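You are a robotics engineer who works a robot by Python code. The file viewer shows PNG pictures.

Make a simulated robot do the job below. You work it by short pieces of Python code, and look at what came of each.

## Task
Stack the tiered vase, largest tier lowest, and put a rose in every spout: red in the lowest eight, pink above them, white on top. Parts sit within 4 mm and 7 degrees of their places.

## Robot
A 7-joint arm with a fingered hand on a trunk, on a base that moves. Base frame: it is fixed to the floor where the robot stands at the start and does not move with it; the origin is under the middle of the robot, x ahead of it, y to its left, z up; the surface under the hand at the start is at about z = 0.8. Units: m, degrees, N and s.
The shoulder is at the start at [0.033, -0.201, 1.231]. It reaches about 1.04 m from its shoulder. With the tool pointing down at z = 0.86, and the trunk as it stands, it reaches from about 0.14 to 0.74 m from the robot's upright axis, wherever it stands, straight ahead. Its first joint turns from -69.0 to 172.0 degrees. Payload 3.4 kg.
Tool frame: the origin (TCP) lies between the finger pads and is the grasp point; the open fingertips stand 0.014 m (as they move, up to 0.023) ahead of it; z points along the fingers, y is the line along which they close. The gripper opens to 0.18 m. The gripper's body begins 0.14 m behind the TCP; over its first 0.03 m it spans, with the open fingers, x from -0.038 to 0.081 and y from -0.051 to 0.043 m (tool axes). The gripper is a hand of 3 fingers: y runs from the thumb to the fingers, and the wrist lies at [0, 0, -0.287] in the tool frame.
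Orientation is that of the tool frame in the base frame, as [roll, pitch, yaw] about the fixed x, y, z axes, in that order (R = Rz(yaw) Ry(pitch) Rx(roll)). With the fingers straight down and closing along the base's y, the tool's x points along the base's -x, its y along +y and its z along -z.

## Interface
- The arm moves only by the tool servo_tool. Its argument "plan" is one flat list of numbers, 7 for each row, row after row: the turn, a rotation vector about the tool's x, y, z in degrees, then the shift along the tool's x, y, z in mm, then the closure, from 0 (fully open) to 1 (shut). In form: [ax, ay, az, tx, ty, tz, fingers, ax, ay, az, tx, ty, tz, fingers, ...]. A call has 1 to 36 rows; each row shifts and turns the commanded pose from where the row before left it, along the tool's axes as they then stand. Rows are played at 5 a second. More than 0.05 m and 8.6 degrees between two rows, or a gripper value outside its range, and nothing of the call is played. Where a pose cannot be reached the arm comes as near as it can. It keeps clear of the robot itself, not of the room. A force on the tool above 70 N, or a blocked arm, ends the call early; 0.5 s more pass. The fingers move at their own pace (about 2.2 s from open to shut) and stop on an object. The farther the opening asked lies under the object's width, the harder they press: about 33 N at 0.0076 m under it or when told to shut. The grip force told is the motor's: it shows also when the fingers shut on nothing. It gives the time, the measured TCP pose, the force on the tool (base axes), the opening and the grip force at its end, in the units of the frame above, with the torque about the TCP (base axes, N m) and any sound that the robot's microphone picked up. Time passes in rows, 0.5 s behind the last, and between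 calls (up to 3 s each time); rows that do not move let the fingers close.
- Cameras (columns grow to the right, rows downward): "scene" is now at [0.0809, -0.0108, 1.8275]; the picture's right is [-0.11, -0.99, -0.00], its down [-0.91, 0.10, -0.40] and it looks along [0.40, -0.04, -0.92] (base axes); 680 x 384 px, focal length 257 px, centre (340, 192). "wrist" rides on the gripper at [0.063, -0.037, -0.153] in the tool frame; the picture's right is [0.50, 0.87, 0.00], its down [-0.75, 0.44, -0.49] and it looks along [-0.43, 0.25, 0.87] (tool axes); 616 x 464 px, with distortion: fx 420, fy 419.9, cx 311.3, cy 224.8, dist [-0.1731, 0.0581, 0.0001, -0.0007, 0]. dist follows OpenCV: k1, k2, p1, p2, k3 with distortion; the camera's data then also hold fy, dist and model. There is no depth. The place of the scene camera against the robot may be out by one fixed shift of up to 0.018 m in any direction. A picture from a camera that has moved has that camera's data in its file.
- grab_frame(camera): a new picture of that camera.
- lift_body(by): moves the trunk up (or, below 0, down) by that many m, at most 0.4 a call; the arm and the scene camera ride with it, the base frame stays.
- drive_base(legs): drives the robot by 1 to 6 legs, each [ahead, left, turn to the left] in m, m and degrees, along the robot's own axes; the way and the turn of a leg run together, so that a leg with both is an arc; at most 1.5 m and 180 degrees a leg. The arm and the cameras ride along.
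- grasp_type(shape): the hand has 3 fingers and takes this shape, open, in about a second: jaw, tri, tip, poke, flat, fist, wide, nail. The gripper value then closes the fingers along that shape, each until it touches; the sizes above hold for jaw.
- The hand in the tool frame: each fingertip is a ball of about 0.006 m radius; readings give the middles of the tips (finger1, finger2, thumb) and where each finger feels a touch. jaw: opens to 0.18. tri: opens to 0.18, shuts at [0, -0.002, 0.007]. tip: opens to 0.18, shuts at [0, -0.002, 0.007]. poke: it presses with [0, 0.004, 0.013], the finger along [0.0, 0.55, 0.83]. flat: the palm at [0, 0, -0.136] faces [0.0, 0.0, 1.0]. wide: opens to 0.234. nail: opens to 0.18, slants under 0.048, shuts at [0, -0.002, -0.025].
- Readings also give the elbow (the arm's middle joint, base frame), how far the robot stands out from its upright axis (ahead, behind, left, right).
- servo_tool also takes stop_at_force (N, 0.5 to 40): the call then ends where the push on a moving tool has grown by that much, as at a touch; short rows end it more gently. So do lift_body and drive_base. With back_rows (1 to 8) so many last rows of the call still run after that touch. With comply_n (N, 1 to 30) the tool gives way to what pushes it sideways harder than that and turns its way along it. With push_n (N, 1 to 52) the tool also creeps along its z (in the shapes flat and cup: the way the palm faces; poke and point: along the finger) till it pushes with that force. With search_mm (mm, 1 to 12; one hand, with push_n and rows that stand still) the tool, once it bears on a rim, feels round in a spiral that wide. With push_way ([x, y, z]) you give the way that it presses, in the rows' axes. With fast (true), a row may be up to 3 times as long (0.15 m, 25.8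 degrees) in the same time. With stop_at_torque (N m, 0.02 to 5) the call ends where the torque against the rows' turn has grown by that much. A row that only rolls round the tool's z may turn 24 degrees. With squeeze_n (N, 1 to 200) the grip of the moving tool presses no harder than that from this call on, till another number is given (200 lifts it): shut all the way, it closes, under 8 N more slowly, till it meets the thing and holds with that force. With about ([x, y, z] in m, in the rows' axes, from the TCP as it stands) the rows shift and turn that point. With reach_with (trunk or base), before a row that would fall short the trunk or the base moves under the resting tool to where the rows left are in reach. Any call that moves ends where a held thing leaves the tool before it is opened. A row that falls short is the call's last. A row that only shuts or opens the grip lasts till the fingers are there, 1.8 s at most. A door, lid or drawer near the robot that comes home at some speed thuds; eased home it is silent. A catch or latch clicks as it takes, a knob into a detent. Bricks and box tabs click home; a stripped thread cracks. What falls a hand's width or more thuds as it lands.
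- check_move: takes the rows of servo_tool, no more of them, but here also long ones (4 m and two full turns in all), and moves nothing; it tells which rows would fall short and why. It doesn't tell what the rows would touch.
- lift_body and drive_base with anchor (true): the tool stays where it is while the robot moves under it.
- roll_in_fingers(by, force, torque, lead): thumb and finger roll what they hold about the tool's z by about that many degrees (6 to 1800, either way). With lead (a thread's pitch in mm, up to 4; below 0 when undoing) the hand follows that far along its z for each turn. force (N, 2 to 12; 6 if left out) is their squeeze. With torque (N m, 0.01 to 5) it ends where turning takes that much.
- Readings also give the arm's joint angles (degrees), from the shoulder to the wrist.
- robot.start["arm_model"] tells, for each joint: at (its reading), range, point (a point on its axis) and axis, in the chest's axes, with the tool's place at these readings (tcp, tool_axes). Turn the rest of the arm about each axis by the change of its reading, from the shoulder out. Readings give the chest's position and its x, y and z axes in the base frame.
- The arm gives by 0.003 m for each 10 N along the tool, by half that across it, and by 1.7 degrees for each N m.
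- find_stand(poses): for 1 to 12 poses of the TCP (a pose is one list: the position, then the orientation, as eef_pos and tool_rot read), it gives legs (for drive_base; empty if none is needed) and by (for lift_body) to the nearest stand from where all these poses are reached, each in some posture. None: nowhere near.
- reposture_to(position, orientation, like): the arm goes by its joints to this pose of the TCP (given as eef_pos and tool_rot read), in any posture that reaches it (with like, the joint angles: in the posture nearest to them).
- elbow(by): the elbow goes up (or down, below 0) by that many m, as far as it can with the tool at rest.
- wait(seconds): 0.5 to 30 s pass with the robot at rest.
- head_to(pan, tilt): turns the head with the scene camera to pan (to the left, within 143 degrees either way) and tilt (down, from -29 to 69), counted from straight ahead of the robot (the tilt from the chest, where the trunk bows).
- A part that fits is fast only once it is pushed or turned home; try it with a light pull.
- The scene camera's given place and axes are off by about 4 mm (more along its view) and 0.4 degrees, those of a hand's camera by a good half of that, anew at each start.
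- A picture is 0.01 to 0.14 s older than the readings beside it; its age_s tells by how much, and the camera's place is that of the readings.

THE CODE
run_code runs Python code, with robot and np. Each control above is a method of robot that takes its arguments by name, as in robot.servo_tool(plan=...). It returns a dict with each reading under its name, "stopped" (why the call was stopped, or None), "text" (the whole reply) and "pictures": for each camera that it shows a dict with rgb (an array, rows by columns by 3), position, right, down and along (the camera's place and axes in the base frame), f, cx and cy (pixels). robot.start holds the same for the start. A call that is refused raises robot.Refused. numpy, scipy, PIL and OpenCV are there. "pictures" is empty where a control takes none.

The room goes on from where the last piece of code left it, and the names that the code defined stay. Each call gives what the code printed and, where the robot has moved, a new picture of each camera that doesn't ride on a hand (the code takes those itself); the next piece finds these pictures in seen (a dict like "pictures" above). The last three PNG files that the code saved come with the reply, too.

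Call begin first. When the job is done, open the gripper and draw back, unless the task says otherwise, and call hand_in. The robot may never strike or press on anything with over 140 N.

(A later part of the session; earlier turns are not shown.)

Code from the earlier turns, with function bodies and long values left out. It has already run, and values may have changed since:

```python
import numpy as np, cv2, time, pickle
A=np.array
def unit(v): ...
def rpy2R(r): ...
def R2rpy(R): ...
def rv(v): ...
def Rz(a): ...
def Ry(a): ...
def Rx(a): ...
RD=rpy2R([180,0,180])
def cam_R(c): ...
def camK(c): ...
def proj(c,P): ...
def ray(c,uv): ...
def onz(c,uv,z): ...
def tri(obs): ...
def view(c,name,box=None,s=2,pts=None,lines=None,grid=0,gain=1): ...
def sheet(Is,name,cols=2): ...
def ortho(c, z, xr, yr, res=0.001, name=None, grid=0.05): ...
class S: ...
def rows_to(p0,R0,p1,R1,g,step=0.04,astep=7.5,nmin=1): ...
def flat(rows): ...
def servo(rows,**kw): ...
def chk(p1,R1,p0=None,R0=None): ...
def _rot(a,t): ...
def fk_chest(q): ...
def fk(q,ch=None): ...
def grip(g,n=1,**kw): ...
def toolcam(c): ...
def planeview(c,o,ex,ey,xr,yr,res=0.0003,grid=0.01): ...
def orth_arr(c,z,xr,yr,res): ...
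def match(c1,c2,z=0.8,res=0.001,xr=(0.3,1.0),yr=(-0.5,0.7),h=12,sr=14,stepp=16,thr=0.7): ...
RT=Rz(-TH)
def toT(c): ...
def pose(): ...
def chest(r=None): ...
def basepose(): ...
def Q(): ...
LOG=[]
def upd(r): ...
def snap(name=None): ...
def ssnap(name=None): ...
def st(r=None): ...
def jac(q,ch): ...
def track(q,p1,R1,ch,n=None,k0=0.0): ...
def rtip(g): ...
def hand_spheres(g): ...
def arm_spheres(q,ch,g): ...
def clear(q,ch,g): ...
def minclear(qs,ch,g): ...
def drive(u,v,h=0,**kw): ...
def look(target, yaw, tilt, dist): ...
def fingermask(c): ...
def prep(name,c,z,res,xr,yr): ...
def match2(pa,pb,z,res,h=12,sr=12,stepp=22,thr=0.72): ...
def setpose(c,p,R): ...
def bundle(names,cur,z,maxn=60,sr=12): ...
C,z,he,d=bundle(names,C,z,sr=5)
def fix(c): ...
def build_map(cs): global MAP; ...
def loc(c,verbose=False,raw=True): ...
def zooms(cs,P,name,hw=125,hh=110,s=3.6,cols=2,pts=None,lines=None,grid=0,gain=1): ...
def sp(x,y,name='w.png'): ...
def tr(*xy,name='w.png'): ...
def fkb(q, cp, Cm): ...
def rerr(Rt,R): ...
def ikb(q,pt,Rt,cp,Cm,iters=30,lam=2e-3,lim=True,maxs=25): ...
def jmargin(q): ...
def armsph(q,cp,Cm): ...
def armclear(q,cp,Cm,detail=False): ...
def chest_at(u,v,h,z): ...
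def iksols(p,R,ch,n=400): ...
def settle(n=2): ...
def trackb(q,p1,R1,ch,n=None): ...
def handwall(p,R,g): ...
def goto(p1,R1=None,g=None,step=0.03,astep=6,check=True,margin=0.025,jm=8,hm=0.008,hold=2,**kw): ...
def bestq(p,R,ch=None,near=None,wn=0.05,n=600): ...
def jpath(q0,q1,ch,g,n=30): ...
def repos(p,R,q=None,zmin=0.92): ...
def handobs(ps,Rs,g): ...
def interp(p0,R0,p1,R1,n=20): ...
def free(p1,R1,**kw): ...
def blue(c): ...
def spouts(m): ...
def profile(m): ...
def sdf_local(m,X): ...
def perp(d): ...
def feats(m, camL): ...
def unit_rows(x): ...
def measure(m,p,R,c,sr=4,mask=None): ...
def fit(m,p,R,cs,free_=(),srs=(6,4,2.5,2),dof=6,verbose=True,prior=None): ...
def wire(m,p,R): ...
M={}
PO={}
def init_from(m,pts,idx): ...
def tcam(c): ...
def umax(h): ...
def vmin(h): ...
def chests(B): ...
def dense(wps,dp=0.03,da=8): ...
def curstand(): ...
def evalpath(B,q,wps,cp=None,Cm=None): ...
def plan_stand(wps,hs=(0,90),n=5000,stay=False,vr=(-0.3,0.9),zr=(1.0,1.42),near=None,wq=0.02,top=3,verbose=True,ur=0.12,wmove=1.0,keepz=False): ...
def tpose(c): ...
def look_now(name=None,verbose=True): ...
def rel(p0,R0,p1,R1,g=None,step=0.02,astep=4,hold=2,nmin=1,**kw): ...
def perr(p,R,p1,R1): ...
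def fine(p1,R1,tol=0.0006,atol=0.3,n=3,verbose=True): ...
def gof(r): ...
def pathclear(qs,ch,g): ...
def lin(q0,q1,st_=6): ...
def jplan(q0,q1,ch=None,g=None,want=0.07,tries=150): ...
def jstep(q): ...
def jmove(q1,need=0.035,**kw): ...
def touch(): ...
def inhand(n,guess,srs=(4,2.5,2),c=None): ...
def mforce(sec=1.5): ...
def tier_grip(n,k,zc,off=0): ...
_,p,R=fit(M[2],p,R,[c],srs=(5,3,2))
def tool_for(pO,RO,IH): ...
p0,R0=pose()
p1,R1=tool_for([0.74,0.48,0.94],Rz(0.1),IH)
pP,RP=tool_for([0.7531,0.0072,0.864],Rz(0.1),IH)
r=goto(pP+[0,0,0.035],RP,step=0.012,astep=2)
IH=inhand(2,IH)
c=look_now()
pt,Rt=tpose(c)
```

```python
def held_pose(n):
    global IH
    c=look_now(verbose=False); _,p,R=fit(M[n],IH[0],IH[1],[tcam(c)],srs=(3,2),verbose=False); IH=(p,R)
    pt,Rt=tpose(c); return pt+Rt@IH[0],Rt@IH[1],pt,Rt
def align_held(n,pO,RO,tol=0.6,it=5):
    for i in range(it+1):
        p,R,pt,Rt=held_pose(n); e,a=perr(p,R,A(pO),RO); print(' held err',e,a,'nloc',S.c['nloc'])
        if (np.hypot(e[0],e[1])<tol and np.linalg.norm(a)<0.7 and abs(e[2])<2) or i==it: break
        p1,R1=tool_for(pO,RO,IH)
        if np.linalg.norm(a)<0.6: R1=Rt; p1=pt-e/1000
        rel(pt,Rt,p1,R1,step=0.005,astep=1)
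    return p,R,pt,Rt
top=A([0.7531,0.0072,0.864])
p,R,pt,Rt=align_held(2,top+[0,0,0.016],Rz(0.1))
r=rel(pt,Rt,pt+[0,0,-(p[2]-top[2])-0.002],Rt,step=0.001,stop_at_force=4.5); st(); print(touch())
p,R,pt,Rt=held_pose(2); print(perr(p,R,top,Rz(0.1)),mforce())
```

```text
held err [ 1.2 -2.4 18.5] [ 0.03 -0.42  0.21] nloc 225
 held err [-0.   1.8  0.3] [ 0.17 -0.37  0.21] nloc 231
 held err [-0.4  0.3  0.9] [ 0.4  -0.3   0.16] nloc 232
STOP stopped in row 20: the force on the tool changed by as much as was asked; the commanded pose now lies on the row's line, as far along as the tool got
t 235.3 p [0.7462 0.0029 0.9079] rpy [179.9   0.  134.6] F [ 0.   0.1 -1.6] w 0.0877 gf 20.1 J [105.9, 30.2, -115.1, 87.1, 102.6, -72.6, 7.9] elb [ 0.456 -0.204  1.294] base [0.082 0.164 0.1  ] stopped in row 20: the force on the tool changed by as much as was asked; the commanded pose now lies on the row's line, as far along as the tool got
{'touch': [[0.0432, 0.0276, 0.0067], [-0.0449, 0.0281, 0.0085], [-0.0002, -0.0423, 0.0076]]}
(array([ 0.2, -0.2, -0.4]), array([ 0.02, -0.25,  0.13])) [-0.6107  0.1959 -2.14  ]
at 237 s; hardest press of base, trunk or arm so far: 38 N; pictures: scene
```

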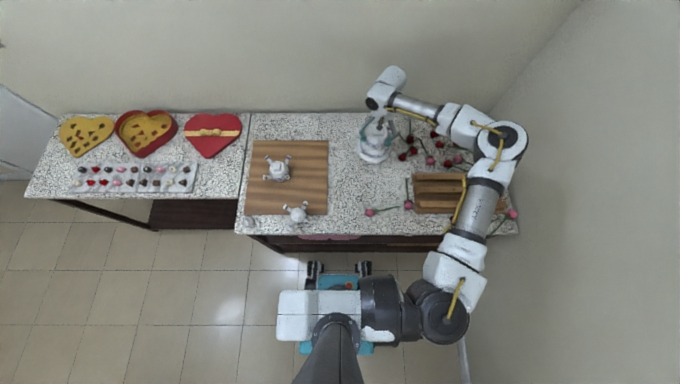

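```python
grip(gof(0.064),3); st(); print(touch())
p0,R0=pose(); r=rel(p0,R0,p0+[0,0,0.06],R0,step=0.004,stop_at_force=3); st()
r=goto(p0+[-0.03,0,0.12],R0)
c=look_now('s2'); _,p,R=fit(M[2],top,Rz(0.1),[c],srs=(3,2)); PO[2]=(p,R)
view(c,'w.png',s=2,lines=wire(M[2],p,R)+wire(M[1],*PO[1]))
OBST=[(0.753,0.0075,0.1,0.945),(0.62,0.413,0.08,0.89),(0.42,0.32,0.08,0.895),(0.406,0.52,0.03,0.88)]
for k in range(4):
    pl,Rl=tier_grip(3,k,36,6.5); p,R=PO[3]; pg=p+R@pl; Rg=R@Rl
    print(k,pg,R2rpy(Rg).round(1))
    plan_stand([(pg+[0,0,0.14],Rg),(pg,Rg)],hs=(0,),top=1,near=Q(),keepz=True)
```

```text
t 238.4 p [0.7465 0.0029 0.9074] rpy [179.8  -0.1 134.6] F [0.5 0.2 0.1] w 0.1146 gf 0.2 J [105.7, 30.3, -115.0, 87.0, 102.6, -72.4, 7.8] elb [ 0.456 -0.205  1.296] base [0.083 0.164 0.1  ] 
{}
t 242.0 p [0.7479 0.0031 0.9669] rpy [179.8  -0.1 134.6] F [ 0.1 -0.   0.1] w 0.1146 gf 0.1 J [111.1, 30.7, -113.2, 87.3, 106.5, -77.4, 7.0] elb [ 0.446 -0.208  1.326] base [0.083 0.164 0.1  ] 
loc n 457 d [-0.5 -0.8 -1.2] [ 0.09 -0.11 -0.05] res px 0.05
fit n [140] res 0.18 p [753.5   7.4 863.3] rpy [ 0.4 -0.1  0.3] tilt 0.4 {}
0 [0.6193 0.4193 0.8514] [-179.8   -0.2    0.8]
B [-0.013  0.644  0.     1.228] q0 [ 113.   41. -112.   94.  105.  -81.  138.] q1 [ 102.   39. -117.   93.   97.  -68.  140.] jm 30 cl 0.116 jump 3 sc 47.5
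1 [0.6129 0.4127 0.8513] [179.8  -0.2  90.8]
B [-0.015  0.56   0.     1.228] q0 [ 111.   34. -108.   95.  105.  -81.   56.] q1 [ 100.   33. -114.   94.   95.  -70.   58.] jm 33 cl 0.109 jump 2 sc 51.5
2 [0.6195 0.4063 0.8513] [ 179.8    0.2 -179.2]
B [0.095 0.311 0.    1.228] q0 [ 111.   11. -103.  100.  106.  -78.   -6.] q1 [ 100.    9. -112.  100.   94.  -68.   -3.] jm 32 cl 0.076 jump 2 sc 52.2
3 [0.6259 0.4129 0.8514] [-179.8    0.2  -89.2]
B [0.095 0.325 0.    1.228] q0 [ 111.   12. -103.  100.  107.  -78.  -97.] q1 [ 101.   10. -113.   99.   95.  -68.  -94.] jm 33 cl 0.076 jump 2 sc 50.4
at 243 s; hardest press of base, trunk or arm so far: 38 N; pictures: scene, w.png
```

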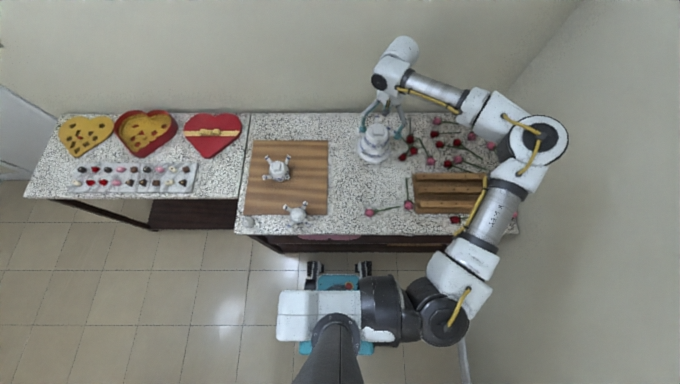

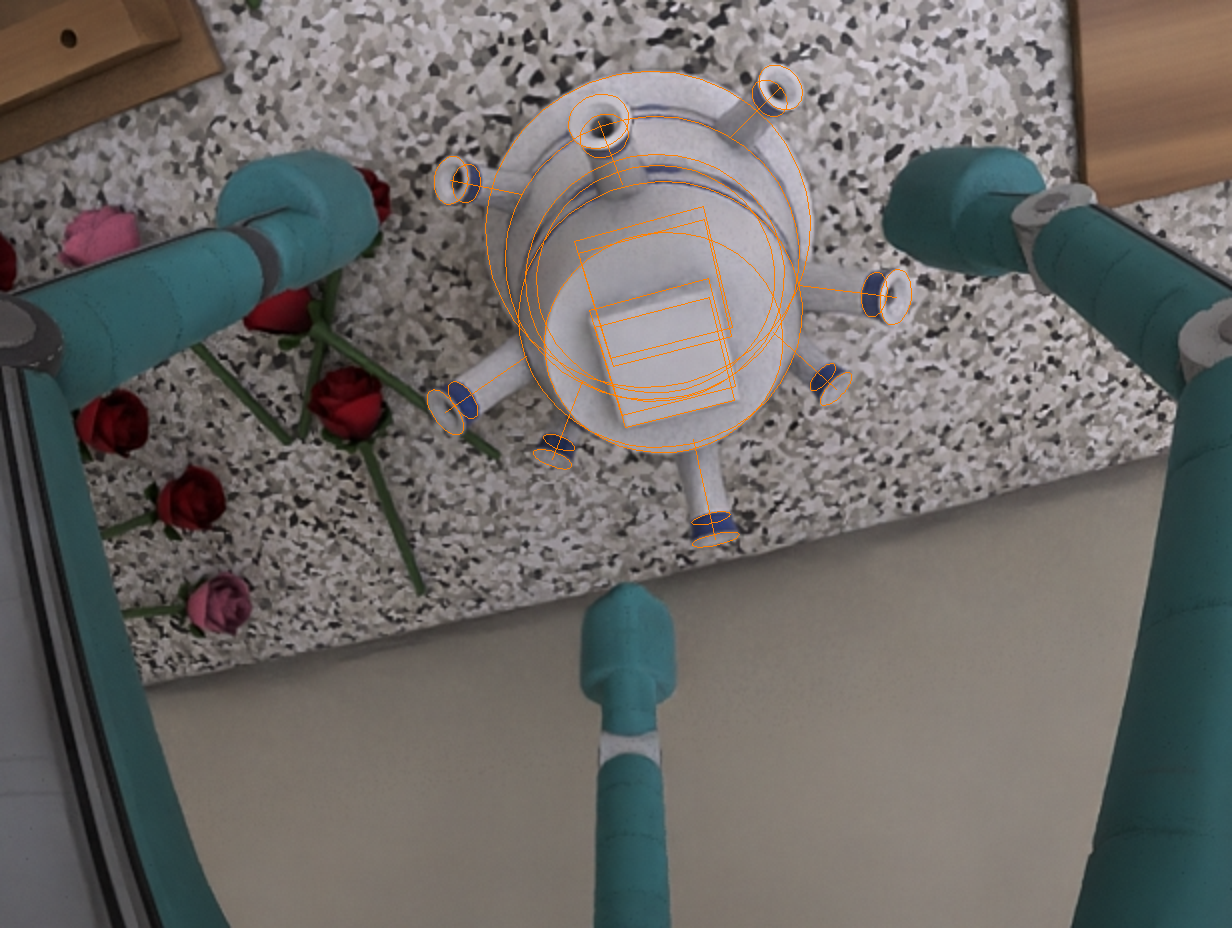

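```python
r=drive(0.085,0.36); st()
pl,Rl=tier_grip(3,2,36,6.5); pg=PO[3][0]+PO[3][1]@pl; Rg=PO[3][1]@Rl; ax=-Rg[:,2]
g_open=gof(0.0525)
r=goto(pg+ax*0.13,Rg,g=g_open); st()
r=goto(pg+ax*0.06,Rg); 
c=fine(pg+ax*0.06,Rg,tol=0.001,atol=0.5,n=2); _,p,R=fit(M[3],*PO[3],[c],srs=(3,2))
r=rel(*tpose(c),pg+ax*0.02,Rg,step=0.004,stop_at_force=2.0); st(); print(touch())
c=fine(pg+ax*0.02,Rg,tol=0.001,atol=0.5,n=2)
if not touch():
    r=rel(*tpose(c),pg,Rg,step=0.002,stop_at_force=2.0); st(); print(touch())
c=look_now(); print(perr(*tpose(c),pg,Rg))
_,p,R=fit(M[3],*PO[3],[c],srs=(5,3,2))
view(c,'w.png',s=2,lines=wire(M[3],p,R))
```

```text
t 245.3 p [0.7203 0.2125 1.0275] rpy [179.8   0.  135.1] F [0.4 0.3 0.3] w 0.1146 gf 0.0 J [116.9, 33.8, -111.3, 93.6, 109.4, -81.8, 10.1] elb [ 0.432 -0.019  1.356] base [0.083 0.368 0.5  ] 
t 247.8 p [0.6171 0.4056 0.9814] rpy [ 179.5    0.1 -179.3] F [-0.4 -0.1 -0.6] w 0.0914 gf 0.1 J [112.0, 19.2, -105.5, 106.1, 105.3, -76.4, -7.6] elb [0.476 0.073 1.34 ] base [0.083 0.367 0.5  ] 
 fine [ 1.8 -1.  -0.9] [-0.2  -0.1   0.35] nloc 148
 fine [ 0.3 -1.1  0.7] [-0.15 -0.04 -0.16] nloc 151
code10:5: RuntimeWarning: overflow encountered in cast
  q=proj(c,P).astype(np.float32); Q=(P-c['position'])@cam_R(c)
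 fine [ 0.3 -0.   0.8] [-0.17 -0.04 -0.15] nloc 150
fit n [1] res 0.0 p [616.7 417.9 809.1] rpy [-6.4 -2.8  1.1] tilt 6.9 {}
t 253.7 p [0.6198 0.4064 0.8699] rpy [ 179.4    0.2 -179.3] F [-0.8  0.6  0.7] w 0.0914 gf 0.0 J [101.4, 17.7, -111.8, 105.3, 93.3, -69.0, -4.8] elb [0.493 0.081 1.282] base [0.083 0.368 0.5  ] 
{}
 fine [-0.1 -0.5 -0.8] [ 0.41  0.06 -0.16] nloc 115
t 256.3 p [0.6193 0.4079 0.8488] rpy [ 179.9    0.1 -178.8] F [ 0.2 -0.3 -1. ] w 0.0914 gf 0.0 J [100.1, 16.7, -113.4, 104.3, 92.0, -67.7, -5.0] elb [0.491 0.089 1.271] base [0.083 0.368 0.5  ] 
{}
loc n 95 d [ 1.1 -0.3  1.5] [0.07 0.   0.02] res px 0.06
(array([-0.5,  0.3,  0.3]), array([-0.03,  0.14,  0.36]))
fit n [14] res 0.11 p [641.2 380.4 798.8] rpy [-40.4 -17.6   1.3] tilt 43.4 {}
at 256 s; hardest press of base, trunk or arm so far: 38 N; pictures: scene, w.png
```

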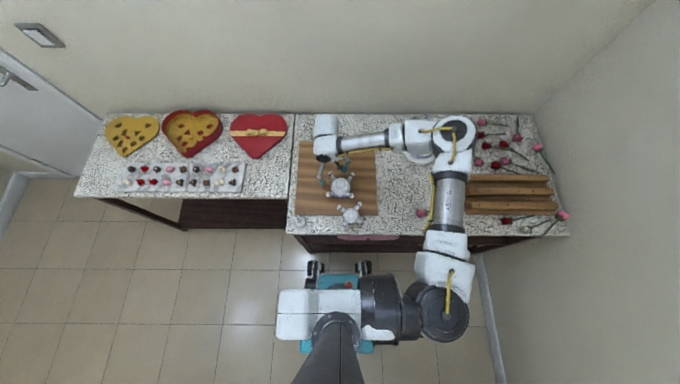

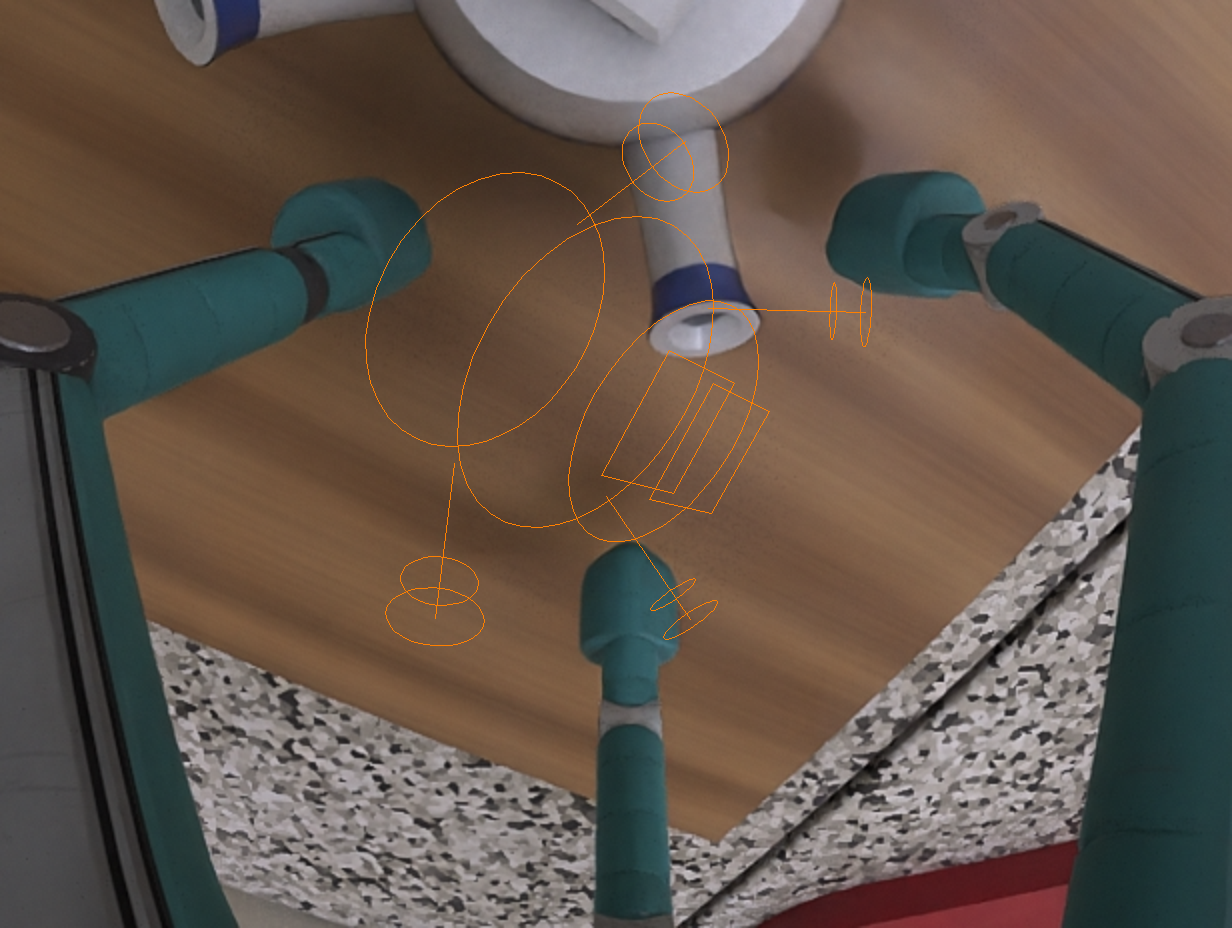

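```python
for r in LOG[-12:]: print(r['clock'],(RT@A(r['eef_pos'])).round(3),r['contact_force'],{k:v for k,v in r.items() if k not in robot.start and k not in('mean force',) and 'joints allow' not in k})
p0,R0=pose(); r=rel(p0,R0,p0+[0,0,0.07],R0,step=0.004,stop_at_force=2); st()
r=goto([0.50,0.36,1.0],R0)
c1=look_now('k1')
r=goto([0.54,0.30,0.99],Rz(50)@R0)
c2=look_now('k2')
sheet([view(c,None,s=1.5,grid=50,lines=wire(M[3],*PO[3])+wire(M[4],*PO[4])+wire(M[5],*PO[5])) for c in (c1,c2)],'w.png')
```

```text
235.3 [0.746 0.003 0.908] [0.0, 0.1, -1.6] {'touch': [[0.0432, 0.0276, 0.0067], [-0.0449, 0.0281, 0.0085], [-0.0002, -0.0423, 0.0076]], 'hardest press of base, trunk or arm so far': '38 N', 'stops so far': 1, 'stopped in row 20': "the force on the tool changed by as much as was asked; the commanded pose now lies on the row's line, as far along as the tool got"}
236.8 [0.746 0.003 0.908] [-1.2, 0.0, -1.9] {'touch': [[0.044, 0.0277, 0.007], [-0.0452, 0.0284, 0.0081], [0.0005, -0.0423, 0.0074]], 'hardest press of base, trunk or arm so far': '38 N', 'stops so far': 1}
238.4 [0.747 0.003 0.907] [0.5, 0.3, 0.1] {'hardest press of base, trunk or arm so far': '38 N', 'stops so far': 1}
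242.0 [0.748 0.003 0.967] [0.1, 0.0, 0.1] {'hardest press of base, trunk or arm so far': '38 N', 'stops so far': 1}
243.3 [0.716 0.003 1.027] [0.3, -0.3, -0.3] {'hardest press of base, trunk or arm so far': '38 N', 'stops so far': 1}
245.3 [0.72  0.213 1.027] [0.4, 0.4, 0.3] {'hardest press of base, trunk or arm so far': '38 N', 'stops so far': 1}
247.8 [0.617 0.406 0.981] [-0.4, -0.1, -0.6] {'hardest press of base, trunk or arm so far': '38 N', 'stops so far': 1}
249.1 [0.621 0.407 0.91 ] [0.3, 0.2, -0.2] {'hardest press of base, trunk or arm so far': '38 N', 'stops so far': 1}
250.3 [0.62  0.406 0.91 ] [0.1, 0.9, 0.0] {'hardest press of base, trunk or arm so far': '38 N', 'stops so far': 1}
250.9 [0.619 0.406 0.911] [0.4, 0.4, 0.8] {'hardest press of base, trunk or arm so far': '38 N', 'stops so far': 1}
253.7 [0.62  0.406 0.87 ] [-0.9, 0.5, 0.7] {'hardest press of base, trunk or arm so far': '38 N', 'stops so far': 1}
256.3 [0.619 0.408 0.849] [0.2, -0.3, -1.0] {'hardest press of base, trunk or arm so far': '38 N', 'stops so far': 1}
t 260.5 p [0.6181 0.4066 0.9206] rpy [ 179.9    0.1 -178.8] F [-0.6 -0.  -0.3] w 0.0914 gf 0.1 J [104.7, 18.1, -108.9, 105.8, 97.5, -72.6, -6.2] elb [0.485 0.079 1.311] base [0.083 0.368 0.5  ] 
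loc n 207 d [-0.9 -1.1  0.8] [ 0.02 -0.07 -0.03] res px 0.06
loc n 99 d [-0.7  0.4  0.5] [ 0.09 -0.02  0.15] res px 0.09
at 264 s; hardest press of base, trunk or arm so far: 38 N; pictures: scene, w.png
```

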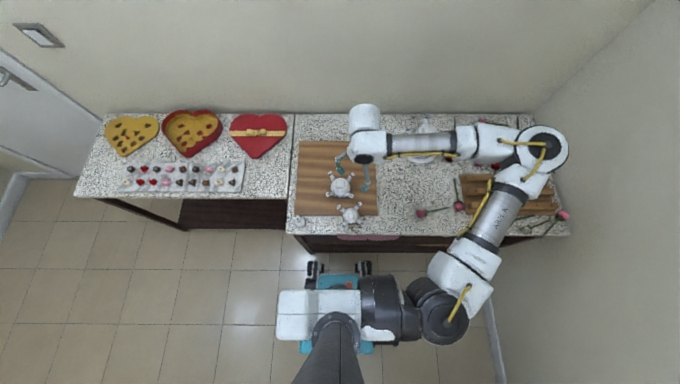

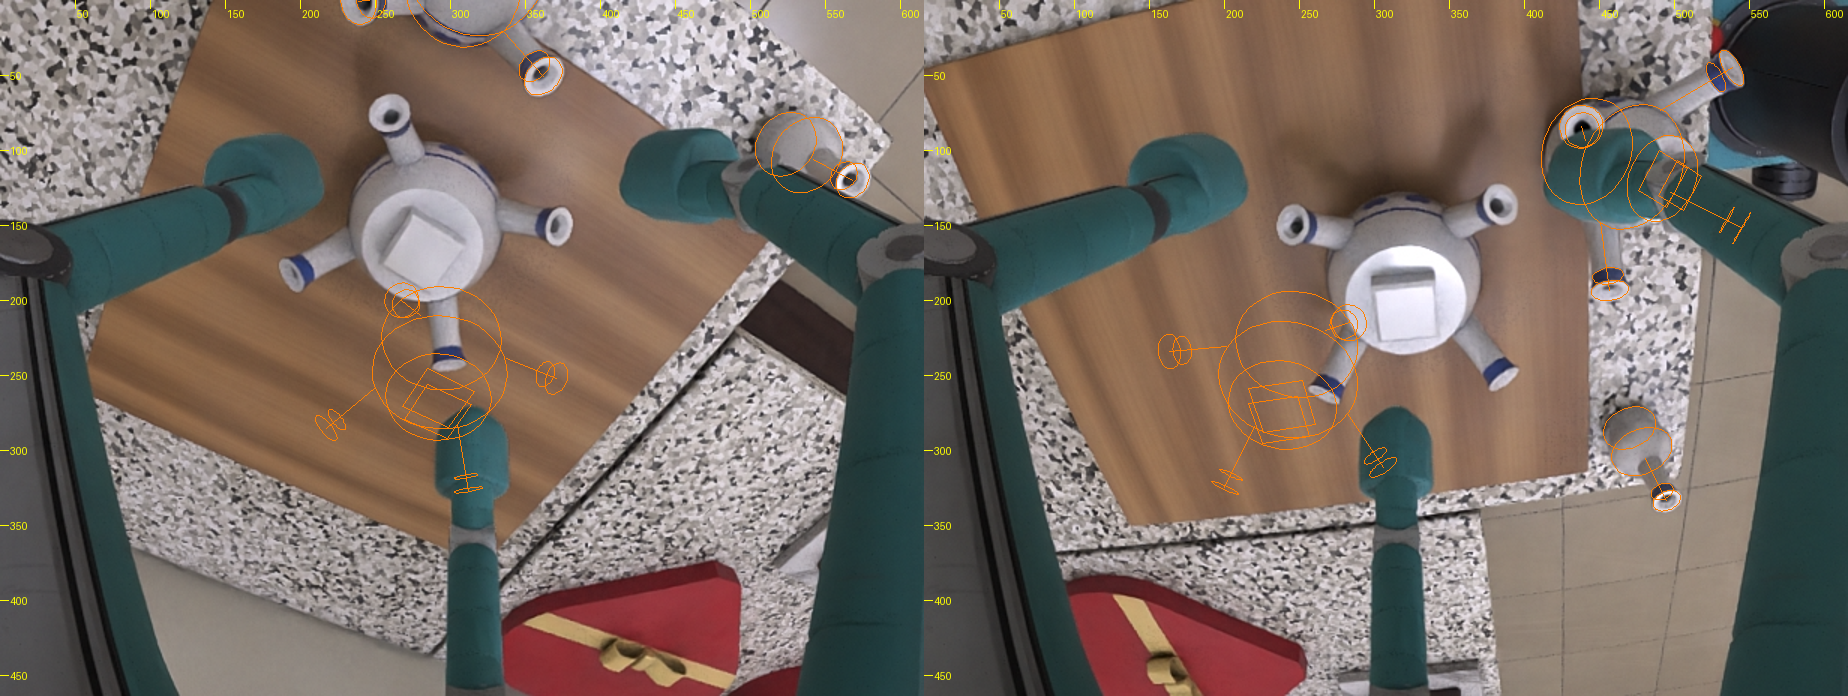

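```python
ma,e=tri([(c1,(259,76)),(c2,(248,149))]); print(ma,e)
ma,e=tri([(c1,(259,76)),(c2,(381,137))]); print(ma,e)
mb,e=tri([(c1,(195,183)),(c2,(246,149))]); print(mb,e)
mc,e=tri([(c1,(371,151)),(c2,(386,251))]); print(mc,e)
ctr=(mb+mc)/2; yaw=np.degrees(np.arctan2(*(mb-mc)[[1,0]]))+45; print(ctr,yaw)
_,p,R=fit(M[3],[ctr[0],ctr[1],0.808],Rz(yaw),[c1,c2],srs=(6,3,2)); PO[3]=(p,R)
def count_fit(n,p,R,c): return len(measure(M[n],p,R,c,2.0))
def pick_tier(n,k,off,r_open,zc=36,nmin=50):
    pl,Rl=tier_grip(n,k,zc,off); pg=PO[n][0]+PO[n][1]@pl; Rg=PO[n][1]@Rl; ax=-Rg[:,2]
    assert goto(pg+ax*0.11,Rg,g=gof(r_open)); assert goto(pg+ax*0.06,Rg)
    for h in (0.06,0.025):
        c=fine(pg+ax*h,Rg,tol=0.001,atol=0.5,n=2); k_=count_fit(n,*PO[n],c); print('seen edges',k_)
        if k_<nmin or touch(): view(c,'w.png',s=2,lines=wire(M[n],*PO[n])); return None
        r=rel(*tpose(c),pg+ax*(0.025 if h>0.03 else 0),Rg,step=0.003,stop_at_force=2.0); st()
        if r['stopped'] or touch(): print(touch()); break
    c=look_now(); print(perr(*tpose(c),pg,Rg)); _,p,R=fit(M[n],*PO[n],[c],srs=(3,2))
    view(c,'w.png',s=2,lines=wire(M[n],p,R)); return p,R
OBST[1]=(p[0],p[1],0.08,0.89)
res=pick_tier(3,2,6.5,0.0525)
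```

```text
[0.5494 0.3191 0.845 ] [58.8, 60.3]
[0.4986 0.3186 0.875 ] [1.1, 1.1]
[0.5896 0.3134 0.875 ] [0.2, 0.3]
[0.5027 0.4092 0.8768] [0.4, 0.4]
[0.5461 0.3613 0.8759] -2.804667535294783
fit n [161, 173] res 0.16 p [546.  361.6 808.5] rpy [ 0.1 -0.2 -3.1] tilt 0.2 {}
 fine [-0.  -2.1  1.1] [-0.02  0.08  0.19] nloc 169
 fine [ 0.5  0.1 -0.5] [ 0.04  0.14 -0.31] nloc 167
seen edges 138
t 271.8 p [0.5445 0.3549 0.8749] rpy [179.8   0.4 177. ] F [-0.2 -1.  -0.6] w 0.0914 gf 0.0 J [101.6, 27.5, -113.1, 123.3, 86.2, -69.9, 8.2] elb [0.47  0.018 1.29 ] base [0.083 0.368 0.5  ] 
 fine [-0.7 -0.   0.5] [ 0.13 -0.23  0.19] nloc 106
seen edges 152
t 274.5 p [0.5443 0.3561 0.8513] rpy [-179.7   -0.1  177.1] F [ 0.6  0.1 -0.1] w 0.0914 gf 0.0 J [99.1, 26.6, -114.4, 121.6, 84.0, -69.0, 8.2] elb [0.474 0.023 1.272] base [0.083 0.368 0.5  ] 
loc n 49 d [-0.7 -0.7  1. ] [ 0.03  0.04 -0.06] res px 0.05
(array([-0.6,  0.3,  0.5]), array([-0.32,  0.3 ,  0.16]))
fit n [164] res 0.26 p [545.3 361.7 809. ] rpy [ 0.   0.2 -3.2] tilt 0.2 {}
at 274 s; hardest press of base, trunk or arm so far: 38 N; pictures: scene, w.png
```

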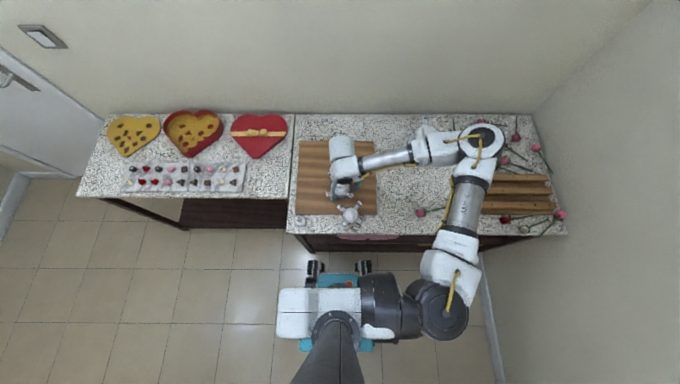

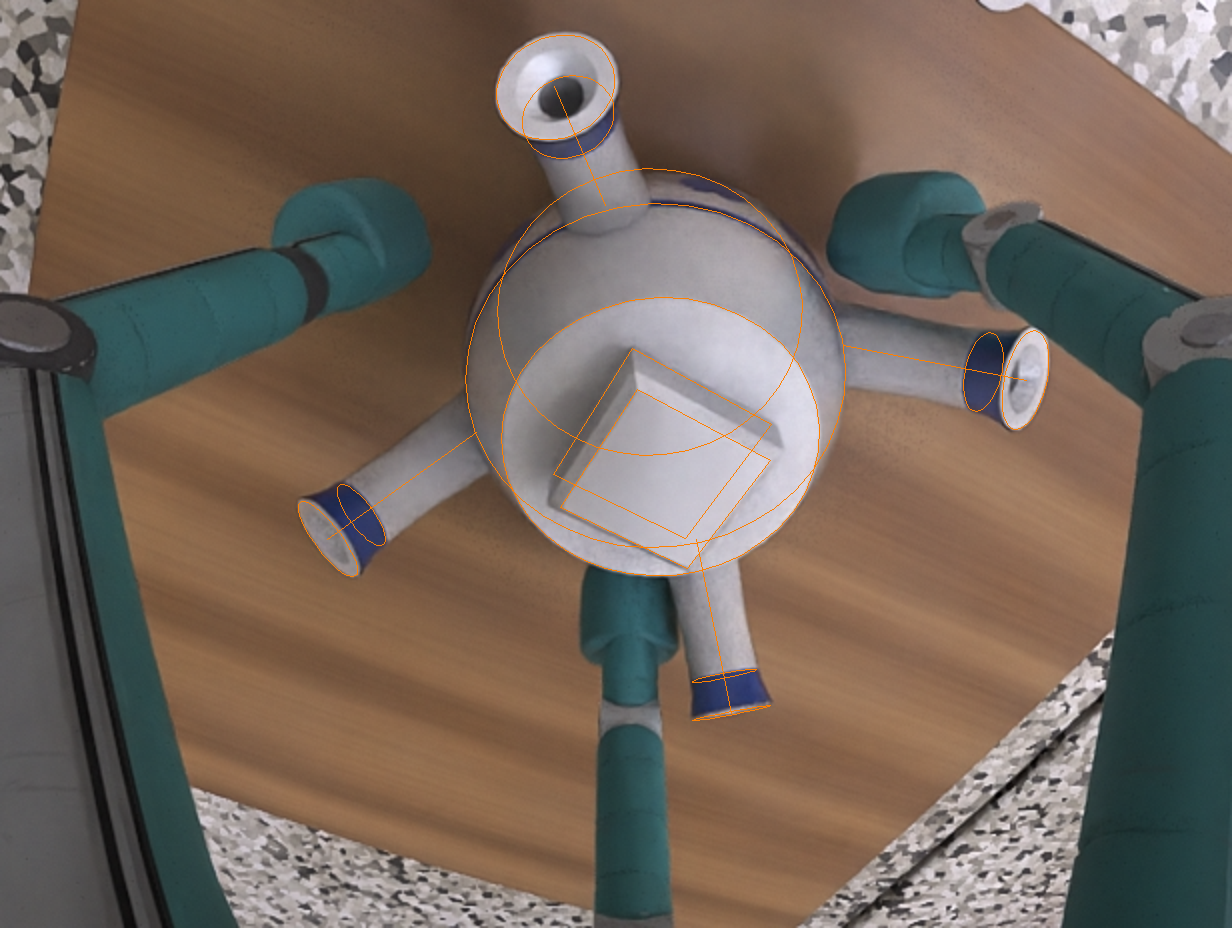

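```python
def close_lift(n,res,sq=16,lift=0.008):
    global IH
    r=grip(1.0,3,squeeze_n=5); print(r['fingertips'],touch())
    r=grip(1.0,3,squeeze_n=sq); st(); print(r['fingertips'],touch())
    c=look_now(); _,p,R=fit(M[n],*res,[c],srs=(6,3,2))
    pt,Rt=tpose(c); IH=(Rt.T@(p-pt),Rt.T@R); IH=inhand(n,IH)
    p0,R0=pose(); rel(p0,R0,p0+[0,0,lift],R0,step=0.002); st(); print(touch(),mforce())
    IH=inhand(n,IH,srs=(6,3,2))
close_lift(3,res)
w0=S.r['gripper_width']
if abs(IH[0][2]-0.043)<0.004:
    p0,R0=pose(); goto(p0+[0,0,0.12],R0,step=0.012); st(); IH=inhand(3,IH)
c=look_now(); view(tcam(c),'w.png',s=1.5,lines=wire(M[3],*IH))
```

```text
[[0.0397, 0.023, 0.0067], [-0.0401, 0.0237, 0.0069], [0.0, -0.037, 0.006]] {'touch': [[0.0362, 0.0202, 0.0082], [-0.0362, 0.0205, 0.0078], [-0.0003, -0.0328, 0.008]]}
t 277.0 p [0.5454 0.3556 0.8517] rpy [-179.7   -0.1  177.2] F [-0.4 -0.9  1.1] w 0.0698 gf 16.1 J [99.1, 26.6, -114.4, 121.6, 84.1, -69.0, 8.0] elb [0.474 0.023 1.272] base [0.083 0.367 0.5  ] 
[[0.0397, 0.023, 0.0067], [-0.0394, 0.0226, 0.0065], [0.0002, -0.0352, 0.0053]] {'touch': [[0.0371, 0.022, 0.0087], [-0.0357, 0.0213, 0.0085], [0.0002, -0.032, 0.0064]]}
loc n 44 d [ 0.4 -0.   0.6] [ 0.07  0.16 -0.07] res px 0.06
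fit n [160] res 0.19 p [545.2 361.8 808.9] rpy [ 0.   0.2 -3.5] tilt 0.2 {}
fit n [160] res 0.19 p [ 0.2  7.2 43.5] rpy [-179.8   -0.  -179.5] tilt 179.8 {}
t 278.3 p [0.5458 0.3556 0.8583] rpy [-179.6   -0.1  177.1] F [ 0.8 -0.4 -2.6] w 0.0698 gf 16.1 J [99.7, 26.7, -113.8, 121.7, 85.0, -69.6, 7.9] elb [0.472 0.022 1.277] base [0.083 0.368 0.5  ] 
{'touch': [[0.037, 0.0219, 0.0073], [-0.0357, 0.0221, 0.0073], [0.0003, -0.0321, 0.0077]]} [ 0.0233  0.108  -2.61  ]
fit n [155] res 0.21 p [ 0.5  7.2 43.8] rpy [ 179.5   -0.1 -179.9] tilt 179.5 {}
t 282.4 p [0.5441 0.3541 0.9783] rpy [-179.6   -0.1  177.2] F [-0.6  0.6 -2.3] w 0.0698 gf 16.2 J [109.1, 29.2, -103.5, 123.8, 99.7, -78.2, 5.2] elb [0.457 0.01  1.337] base [0.083 0.368 0.5  ] 
fit n [156] res 0.22 p [ 0.4  7.3 44.1] rpy [ 179.5   -0.2 -179.4] tilt 179.5 {}
loc n 235 d [ 0.5 -1.1  0.9] [ 0.03  0.06 -0.09] res px 0.06
at 282 s; hardest press of base, trunk or arm so far: 38 N; pictures: scene, w.png
```

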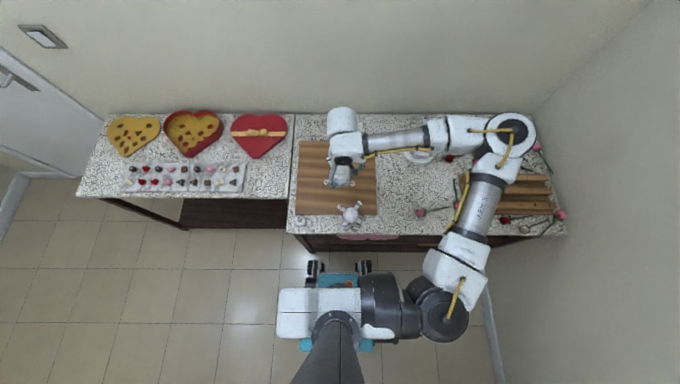

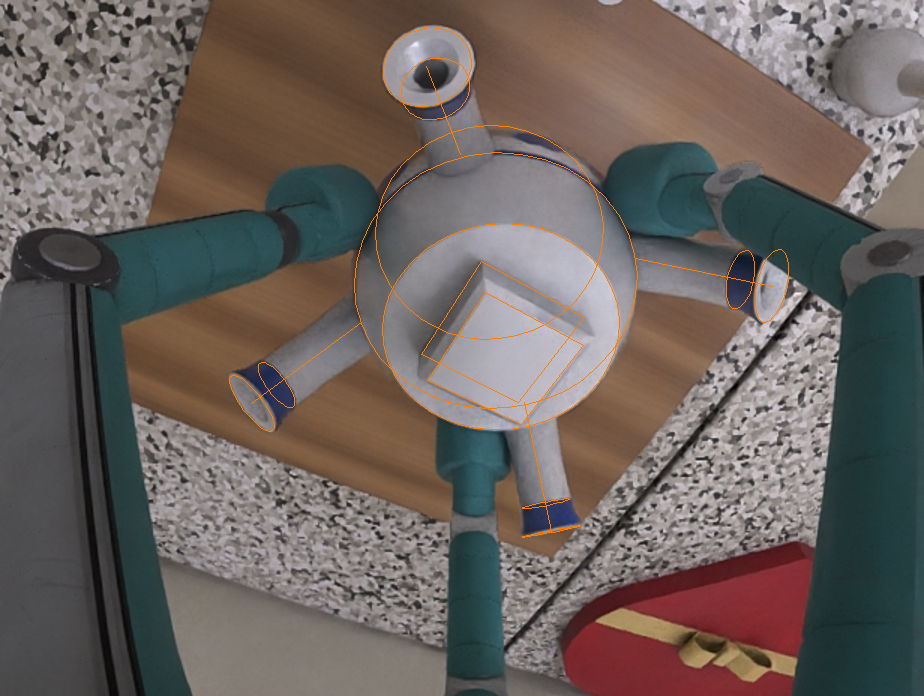

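```python
def place_tier(n,top,RO):
    pP,RP=tool_for(top,RO,IH)
    assert goto(pP+[0,0,0.045],RP,step=0.012,astep=2)
    c=look_now(); k_=[count_fit(j,*PO[j],c) for j in range(1,n)]; print('stack edges',k_)
    if sum(k_)<40: view(c,'w.png',s=2,lines=wire(M[n-1],*PO[n-1])); return False
    p,R,pt,Rt=align_held(n,top+[0,0,0.017],RO)
    r=rel(pt,Rt,pt+[0,0,-(p[2]-top[2])-0.002],Rt,step=0.001,stop_at_force=4.0); st()
    p,R,pt,Rt=held_pose(n); e=perr(p,R,top,RO); print(e,mforce())
    view(S.c,'w.png',s=2,lines=wire(M[n],p,R)); return abs(e[0][2])<1.5
p1,R1=tool_for([0.68,0.24,0.995],Rz(0.3),IH)
assert goto(p1,R1,step=0.015,astep=2); st()
drive(0.085,0.18); st(); IH=inhand(3,IH)
p1,R1=tool_for([0.70,0.04,0.995],Rz(0.3),IH); assert goto(p1,R1,step=0.015,astep=2)
c=look_now('s2b'); print([count_fit(j,*PO[j],c) for j in (1,2)])
_,p,R=fit(M[2],*PO[2],[c,C['s2']],srs=(3,2),dof=4); PO[2]=(p,R)
top=A([p[0],p[1],0.928]); ok=place_tier(3,top,R); print(ok)
```

```text
t 285.6 p [0.6808 0.2326 1.0394] rpy [ 179.2    0.4 -179.6] F [ 0.5  0.1 -2.5] w 0.0695 gf 16.4 J [111.7, 37.5, -101.1, 102.3, 104.7, -87.0, -27.0] elb [ 0.429 -0.041  1.339] base [0.083 0.368 0.5  ] 
t 288.1 p [0.6822 0.0518 1.0407] rpy [ 179.5    0.5 -179.4] F [-0.3  0.9 -2.9] w 0.0695 gf 15.6 J [111.6, 37.7, -101.0, 102.3, 104.7, -86.9, -27.3] elb [ 0.428 -0.227  1.334] base [0.085 0.18  0.4  ] 
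fit n [145] res 0.19 p [ 0.4  7.4 44.4] rpy [ 179.8   -0.1 -179.5] tilt 179.7 {}
goto error [-0.0017 -0.0093 -0.0005] 0.17918892627063623
loc n 298 d [ 0.  -0.3 -0.8] [-0.04  0.05 -0.11] res px 0.05
[17, 35]
fit n [33, 139] res 0.18 p [753.4   7.5 863.4] rpy [ 0.4 -0.1  0.2] tilt 0.4 {}
goto error [ 0.0017  0.0047 -0.0013] 0.20918090219132796
loc n 304 d [-1.9 -0.4 -1. ] [ 0.03 -0.03 -0.05] res px 0.05
stack edges [22, 38]
 held err [ 1.6  4.6 27.2] [-0.27 -0.39  0.07] nloc 304
 held err [-0.1 -0.3  0.9] [-0.25 -0.16 -0.2 ] nloc 290
STOP stopped in row 22: the force on the tool changed by as much as was asked; the commanded pose now lies on the row's line, as far along as the tool got
t 299.5 p [0.7532 0.0002 0.9724] rpy [ 179.6    0.4 -179.2] F [ 0.3  0.8 -0.2] w 0.0692 gf 15.9 J [102.0, 35.0, -101.5, 87.0, 98.1, -84.2, -39.5] elb [ 0.449 -0.213  1.293] base [0.085 0.179 0.4  ] stopped in row 22: the force on the tool changed by as much as was asked; the commanded pose now lies on the row's line, as far along as the tool got
(array([-0.5, -0.2, -0. ]), array([-0.13,  0.09,  0.16])) [ 0.0024  0.0199 -0.62  ]
True
at 301 s; hardest press of base, trunk or arm so far: 38 N; pictures: scene, w.png
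```

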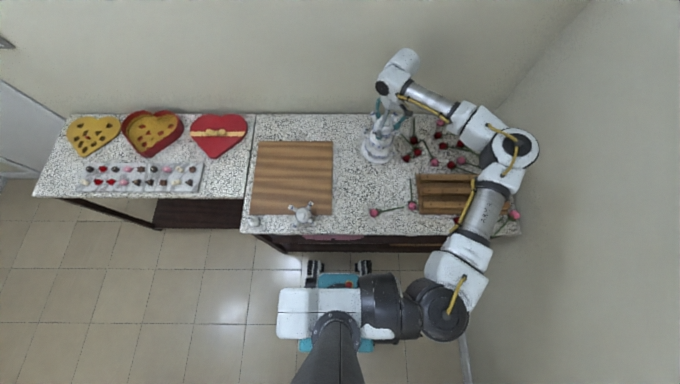

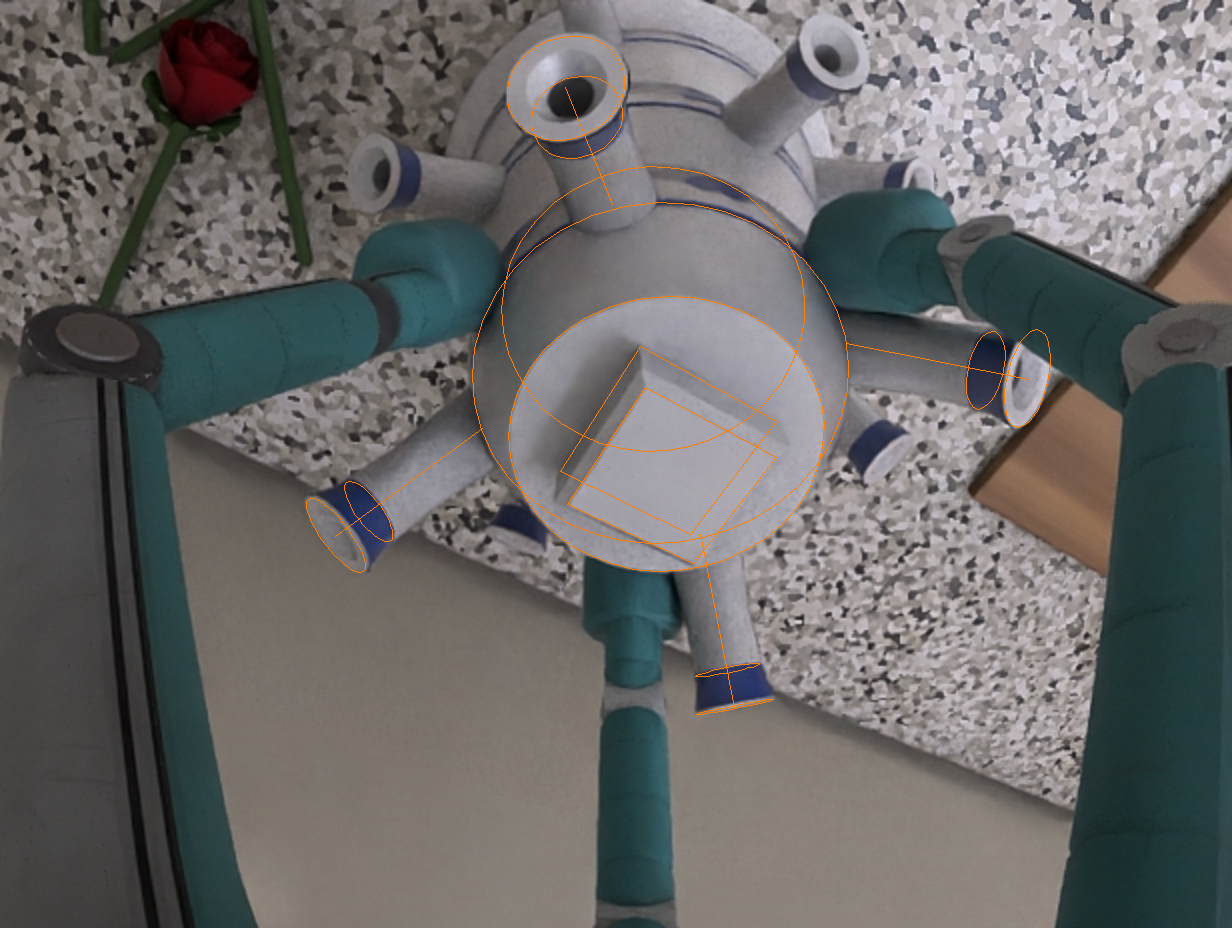

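```python
def release_up(n,r_open,top,RO):
    grip(gof(r_open),3); print(touch())
    p0,R0=pose(); r=rel(p0,R0,p0+[0,0,0.06],R0,step=0.004,stop_at_force=2.5); st()
    r=goto(p0+[-0.04,0,0.11],R0)
    c=look_now('s%d'%n); _,p,R=fit(M[n],top,RO,[c],srs=(3,2),dof=4); PO[n]=(p,R)
    view(c,'w.png',s=1.5,lines=wire(M[n],p,R))
release_up(3,0.054,top,Rz(0.3))
_drive=drive
def drive(u,v,h=0,**kw):
    r=_drive(u,v,h,**kw); upd(robot.wait(seconds=1.5)); return r
OBST=[(0.753,0.0075,0.1,1.005),(0.42,0.32,0.08,0.895),(0.406,0.52,0.03,0.88)]
for k in range(4):
    pl,Rl=tier_grip(4,k,36,9); p,R=PO[4]; pg=p+R@pl; Rg=R@Rl
    print(k,pg,R2rpy(Rg).round(1),'thumb dir',-Rg[:,1].round(2))
    plan_stand([(pg-0.12*Rg[:,2],Rg),(pg,Rg)],hs=(0,),top=1,near=Q(),keepz=True,ur=0.25)
```

```text
{}
t 306.6 p [ 0.754  -0.0033  1.0325] rpy [ 179.5    0.5 -179.2] F [-0.7  0.1 -0.4] w 0.095 gf 0.1 J [105.7, 34.9, -98.2, 85.7, 100.7, -89.8, -40.3] elb [ 0.445 -0.213  1.311] base [0.085 0.179 0.4  ] 
loc n 417 d [-0.9  0.7 -0.2] [-0.02 -0.04  0.02] res px 0.04
fit n [143] res 0.15 p [753.2   7.1 927.6] rpy [-0.   0.   0.2] tilt 0.0 {}
0 [0.4342 0.3209 0.8512] [-164.1   -2.5  -80.7] thumb dir [0.95 0.17 0.27]
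B [-0.097  0.181  0.     1.238] q0 [101.   9. -99. 114.  78. -84. -83.] q1 [  91.    7. -108.  105.   67.  -76.  -85.] jm 30 cl 0.072 jump 2 sc 48.1
1 [0.4242 0.3282 0.8484] [177.5 -15.9  10. ] thumb dir [-0.16  0.99 -0.04]
B [-0.136  0.89   0.     1.238] q0 [ 107.   88. -105.  107.   85.  -73.  100.] q1 [  97.   80. -113.   98.   82.  -56.  101.] jm 34 cl 0.124 jump 4 sc 46.8
2 [0.4171 0.3179 0.8463] [164.1   2.5  99.3] thumb dir [-0.95 -0.17 -0.27]
B [-0.143  0.884  0.     1.238] q0 [ 102.   88. -100.  106.   85.  -73.    9.] q1 [  92.   80. -108.   97.   82.  -57.   10.] jm 38 cl 0.122 jump 4 sc 48.6
3 [0.4271 0.3105 0.8492] [-177.5   15.9 -170. ] thumb dir [ 0.16 -0.99  0.04]
B [-0.154  0.197  0.     1.238] q0 [ 107.   10. -107.  109.   83.  -74.    1.] q1 [  97.    7. -115.  100.   73.  -67.   -0.] jm 30 cl 0.073 jump 2 sc 48.9
at 308 s; hardest press of base, trunk or arm so far: 38 N; pictures: scene, w.png
```

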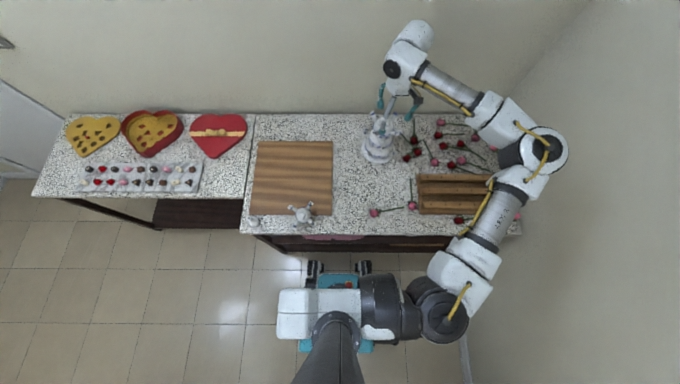

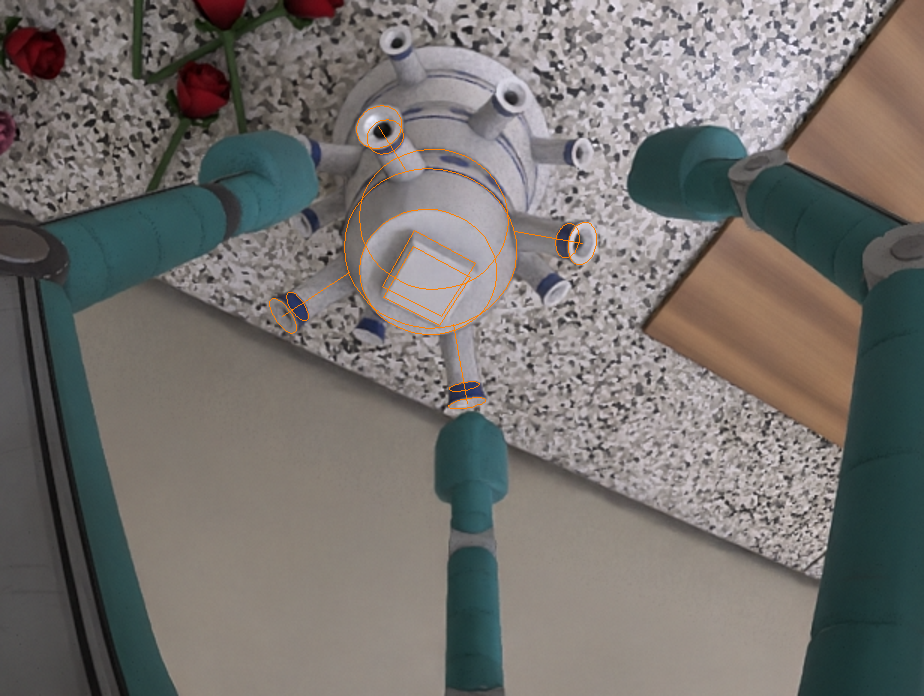

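```python
drive(-0.10,0.21); st()
pl,Rl=tier_grip(4,0,36,9); pg=PO[4][0]+PO[4][1]@pl; Rg=PO[4][1]@Rl
assert goto([0.45,0.25,1.02],Rz(95)@RD); st()
res=pick_tier(4,0,9,0.0445)
```

```text
t 311.7 p [0.5287 0.0331 1.0818] rpy [ 179.4    0.5 -179.4] F [-0.8 -0.1 -0.2] w 0.095 gf 0.0 J [109.6, 38.6, -94.6, 94.1, 103.6, -94.7, -34.8] elb [ 0.241 -0.201  1.333] base [-0.101  0.217  0.2  ] 
t 315.6 p [0.4511 0.2488 1.0189] rpy [179.9   0.1 -85.1] F [-1.   0.1 -0.3] w 0.095 gf 0.1 J [98.6, 20.0, -88.8, 102.4, 96.6, -92.0, -102.2] elb [ 0.301 -0.088  1.293] base [-0.101  0.217  0.2  ] 
 fine [-0.5 -1.7 -1.3] [-0.08 -0.03  0.14] nloc 75
 fine [ 1.2  0.1 -0.7] [-0.05  0.03  0.1 ] nloc 71
 fine [0.2 0.1 0.5] [ 0.05  0.11 -0.42] nloc 70
seen edges 129
t 322.6 p [0.4286 0.3209 0.8748] rpy [-164.2   -2.3  -80.7] F [-0.1 -0.6  0. ] w 0.0767 gf 0.0 J [88.2, 12.4, -104.0, 111.3, 65.0, -80.8, -86.2] elb [ 0.31  -0.04   1.215] base [-0.101  0.217  0.2  ] 
 fine [ 0.5 -0.3 -0.2] [0.08 0.15 0.14] nloc 56
seen edges 152
t 325.0 p [0.434  0.3223 0.85  ] rpy [-164.3   -2.3  -80.7] F [ 0.7 -0.5  0.1] w 0.0767 gf 0.1 J [86.2, 11.9, -105.5, 108.8, 62.9, -79.0, -87.0] elb [ 0.312 -0.038  1.203] base [-0.101  0.217  0.2  ] 
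loc n 52 d [0.7 0.1 0.5] [ 0.02 -0.05  0.08] res px 0.07
(array([0.6, 0.5, 0.1]), array([0.09, 0.14, 0.13]))
fit n [164] res 0.2 p [437.6 319.6 807.5] rpy [  9.8 -13.1 -36.4] tilt 16.3 {}
at 325 s; hardest press of base, trunk or arm so far: 38 N; pictures: scene, w.png
```

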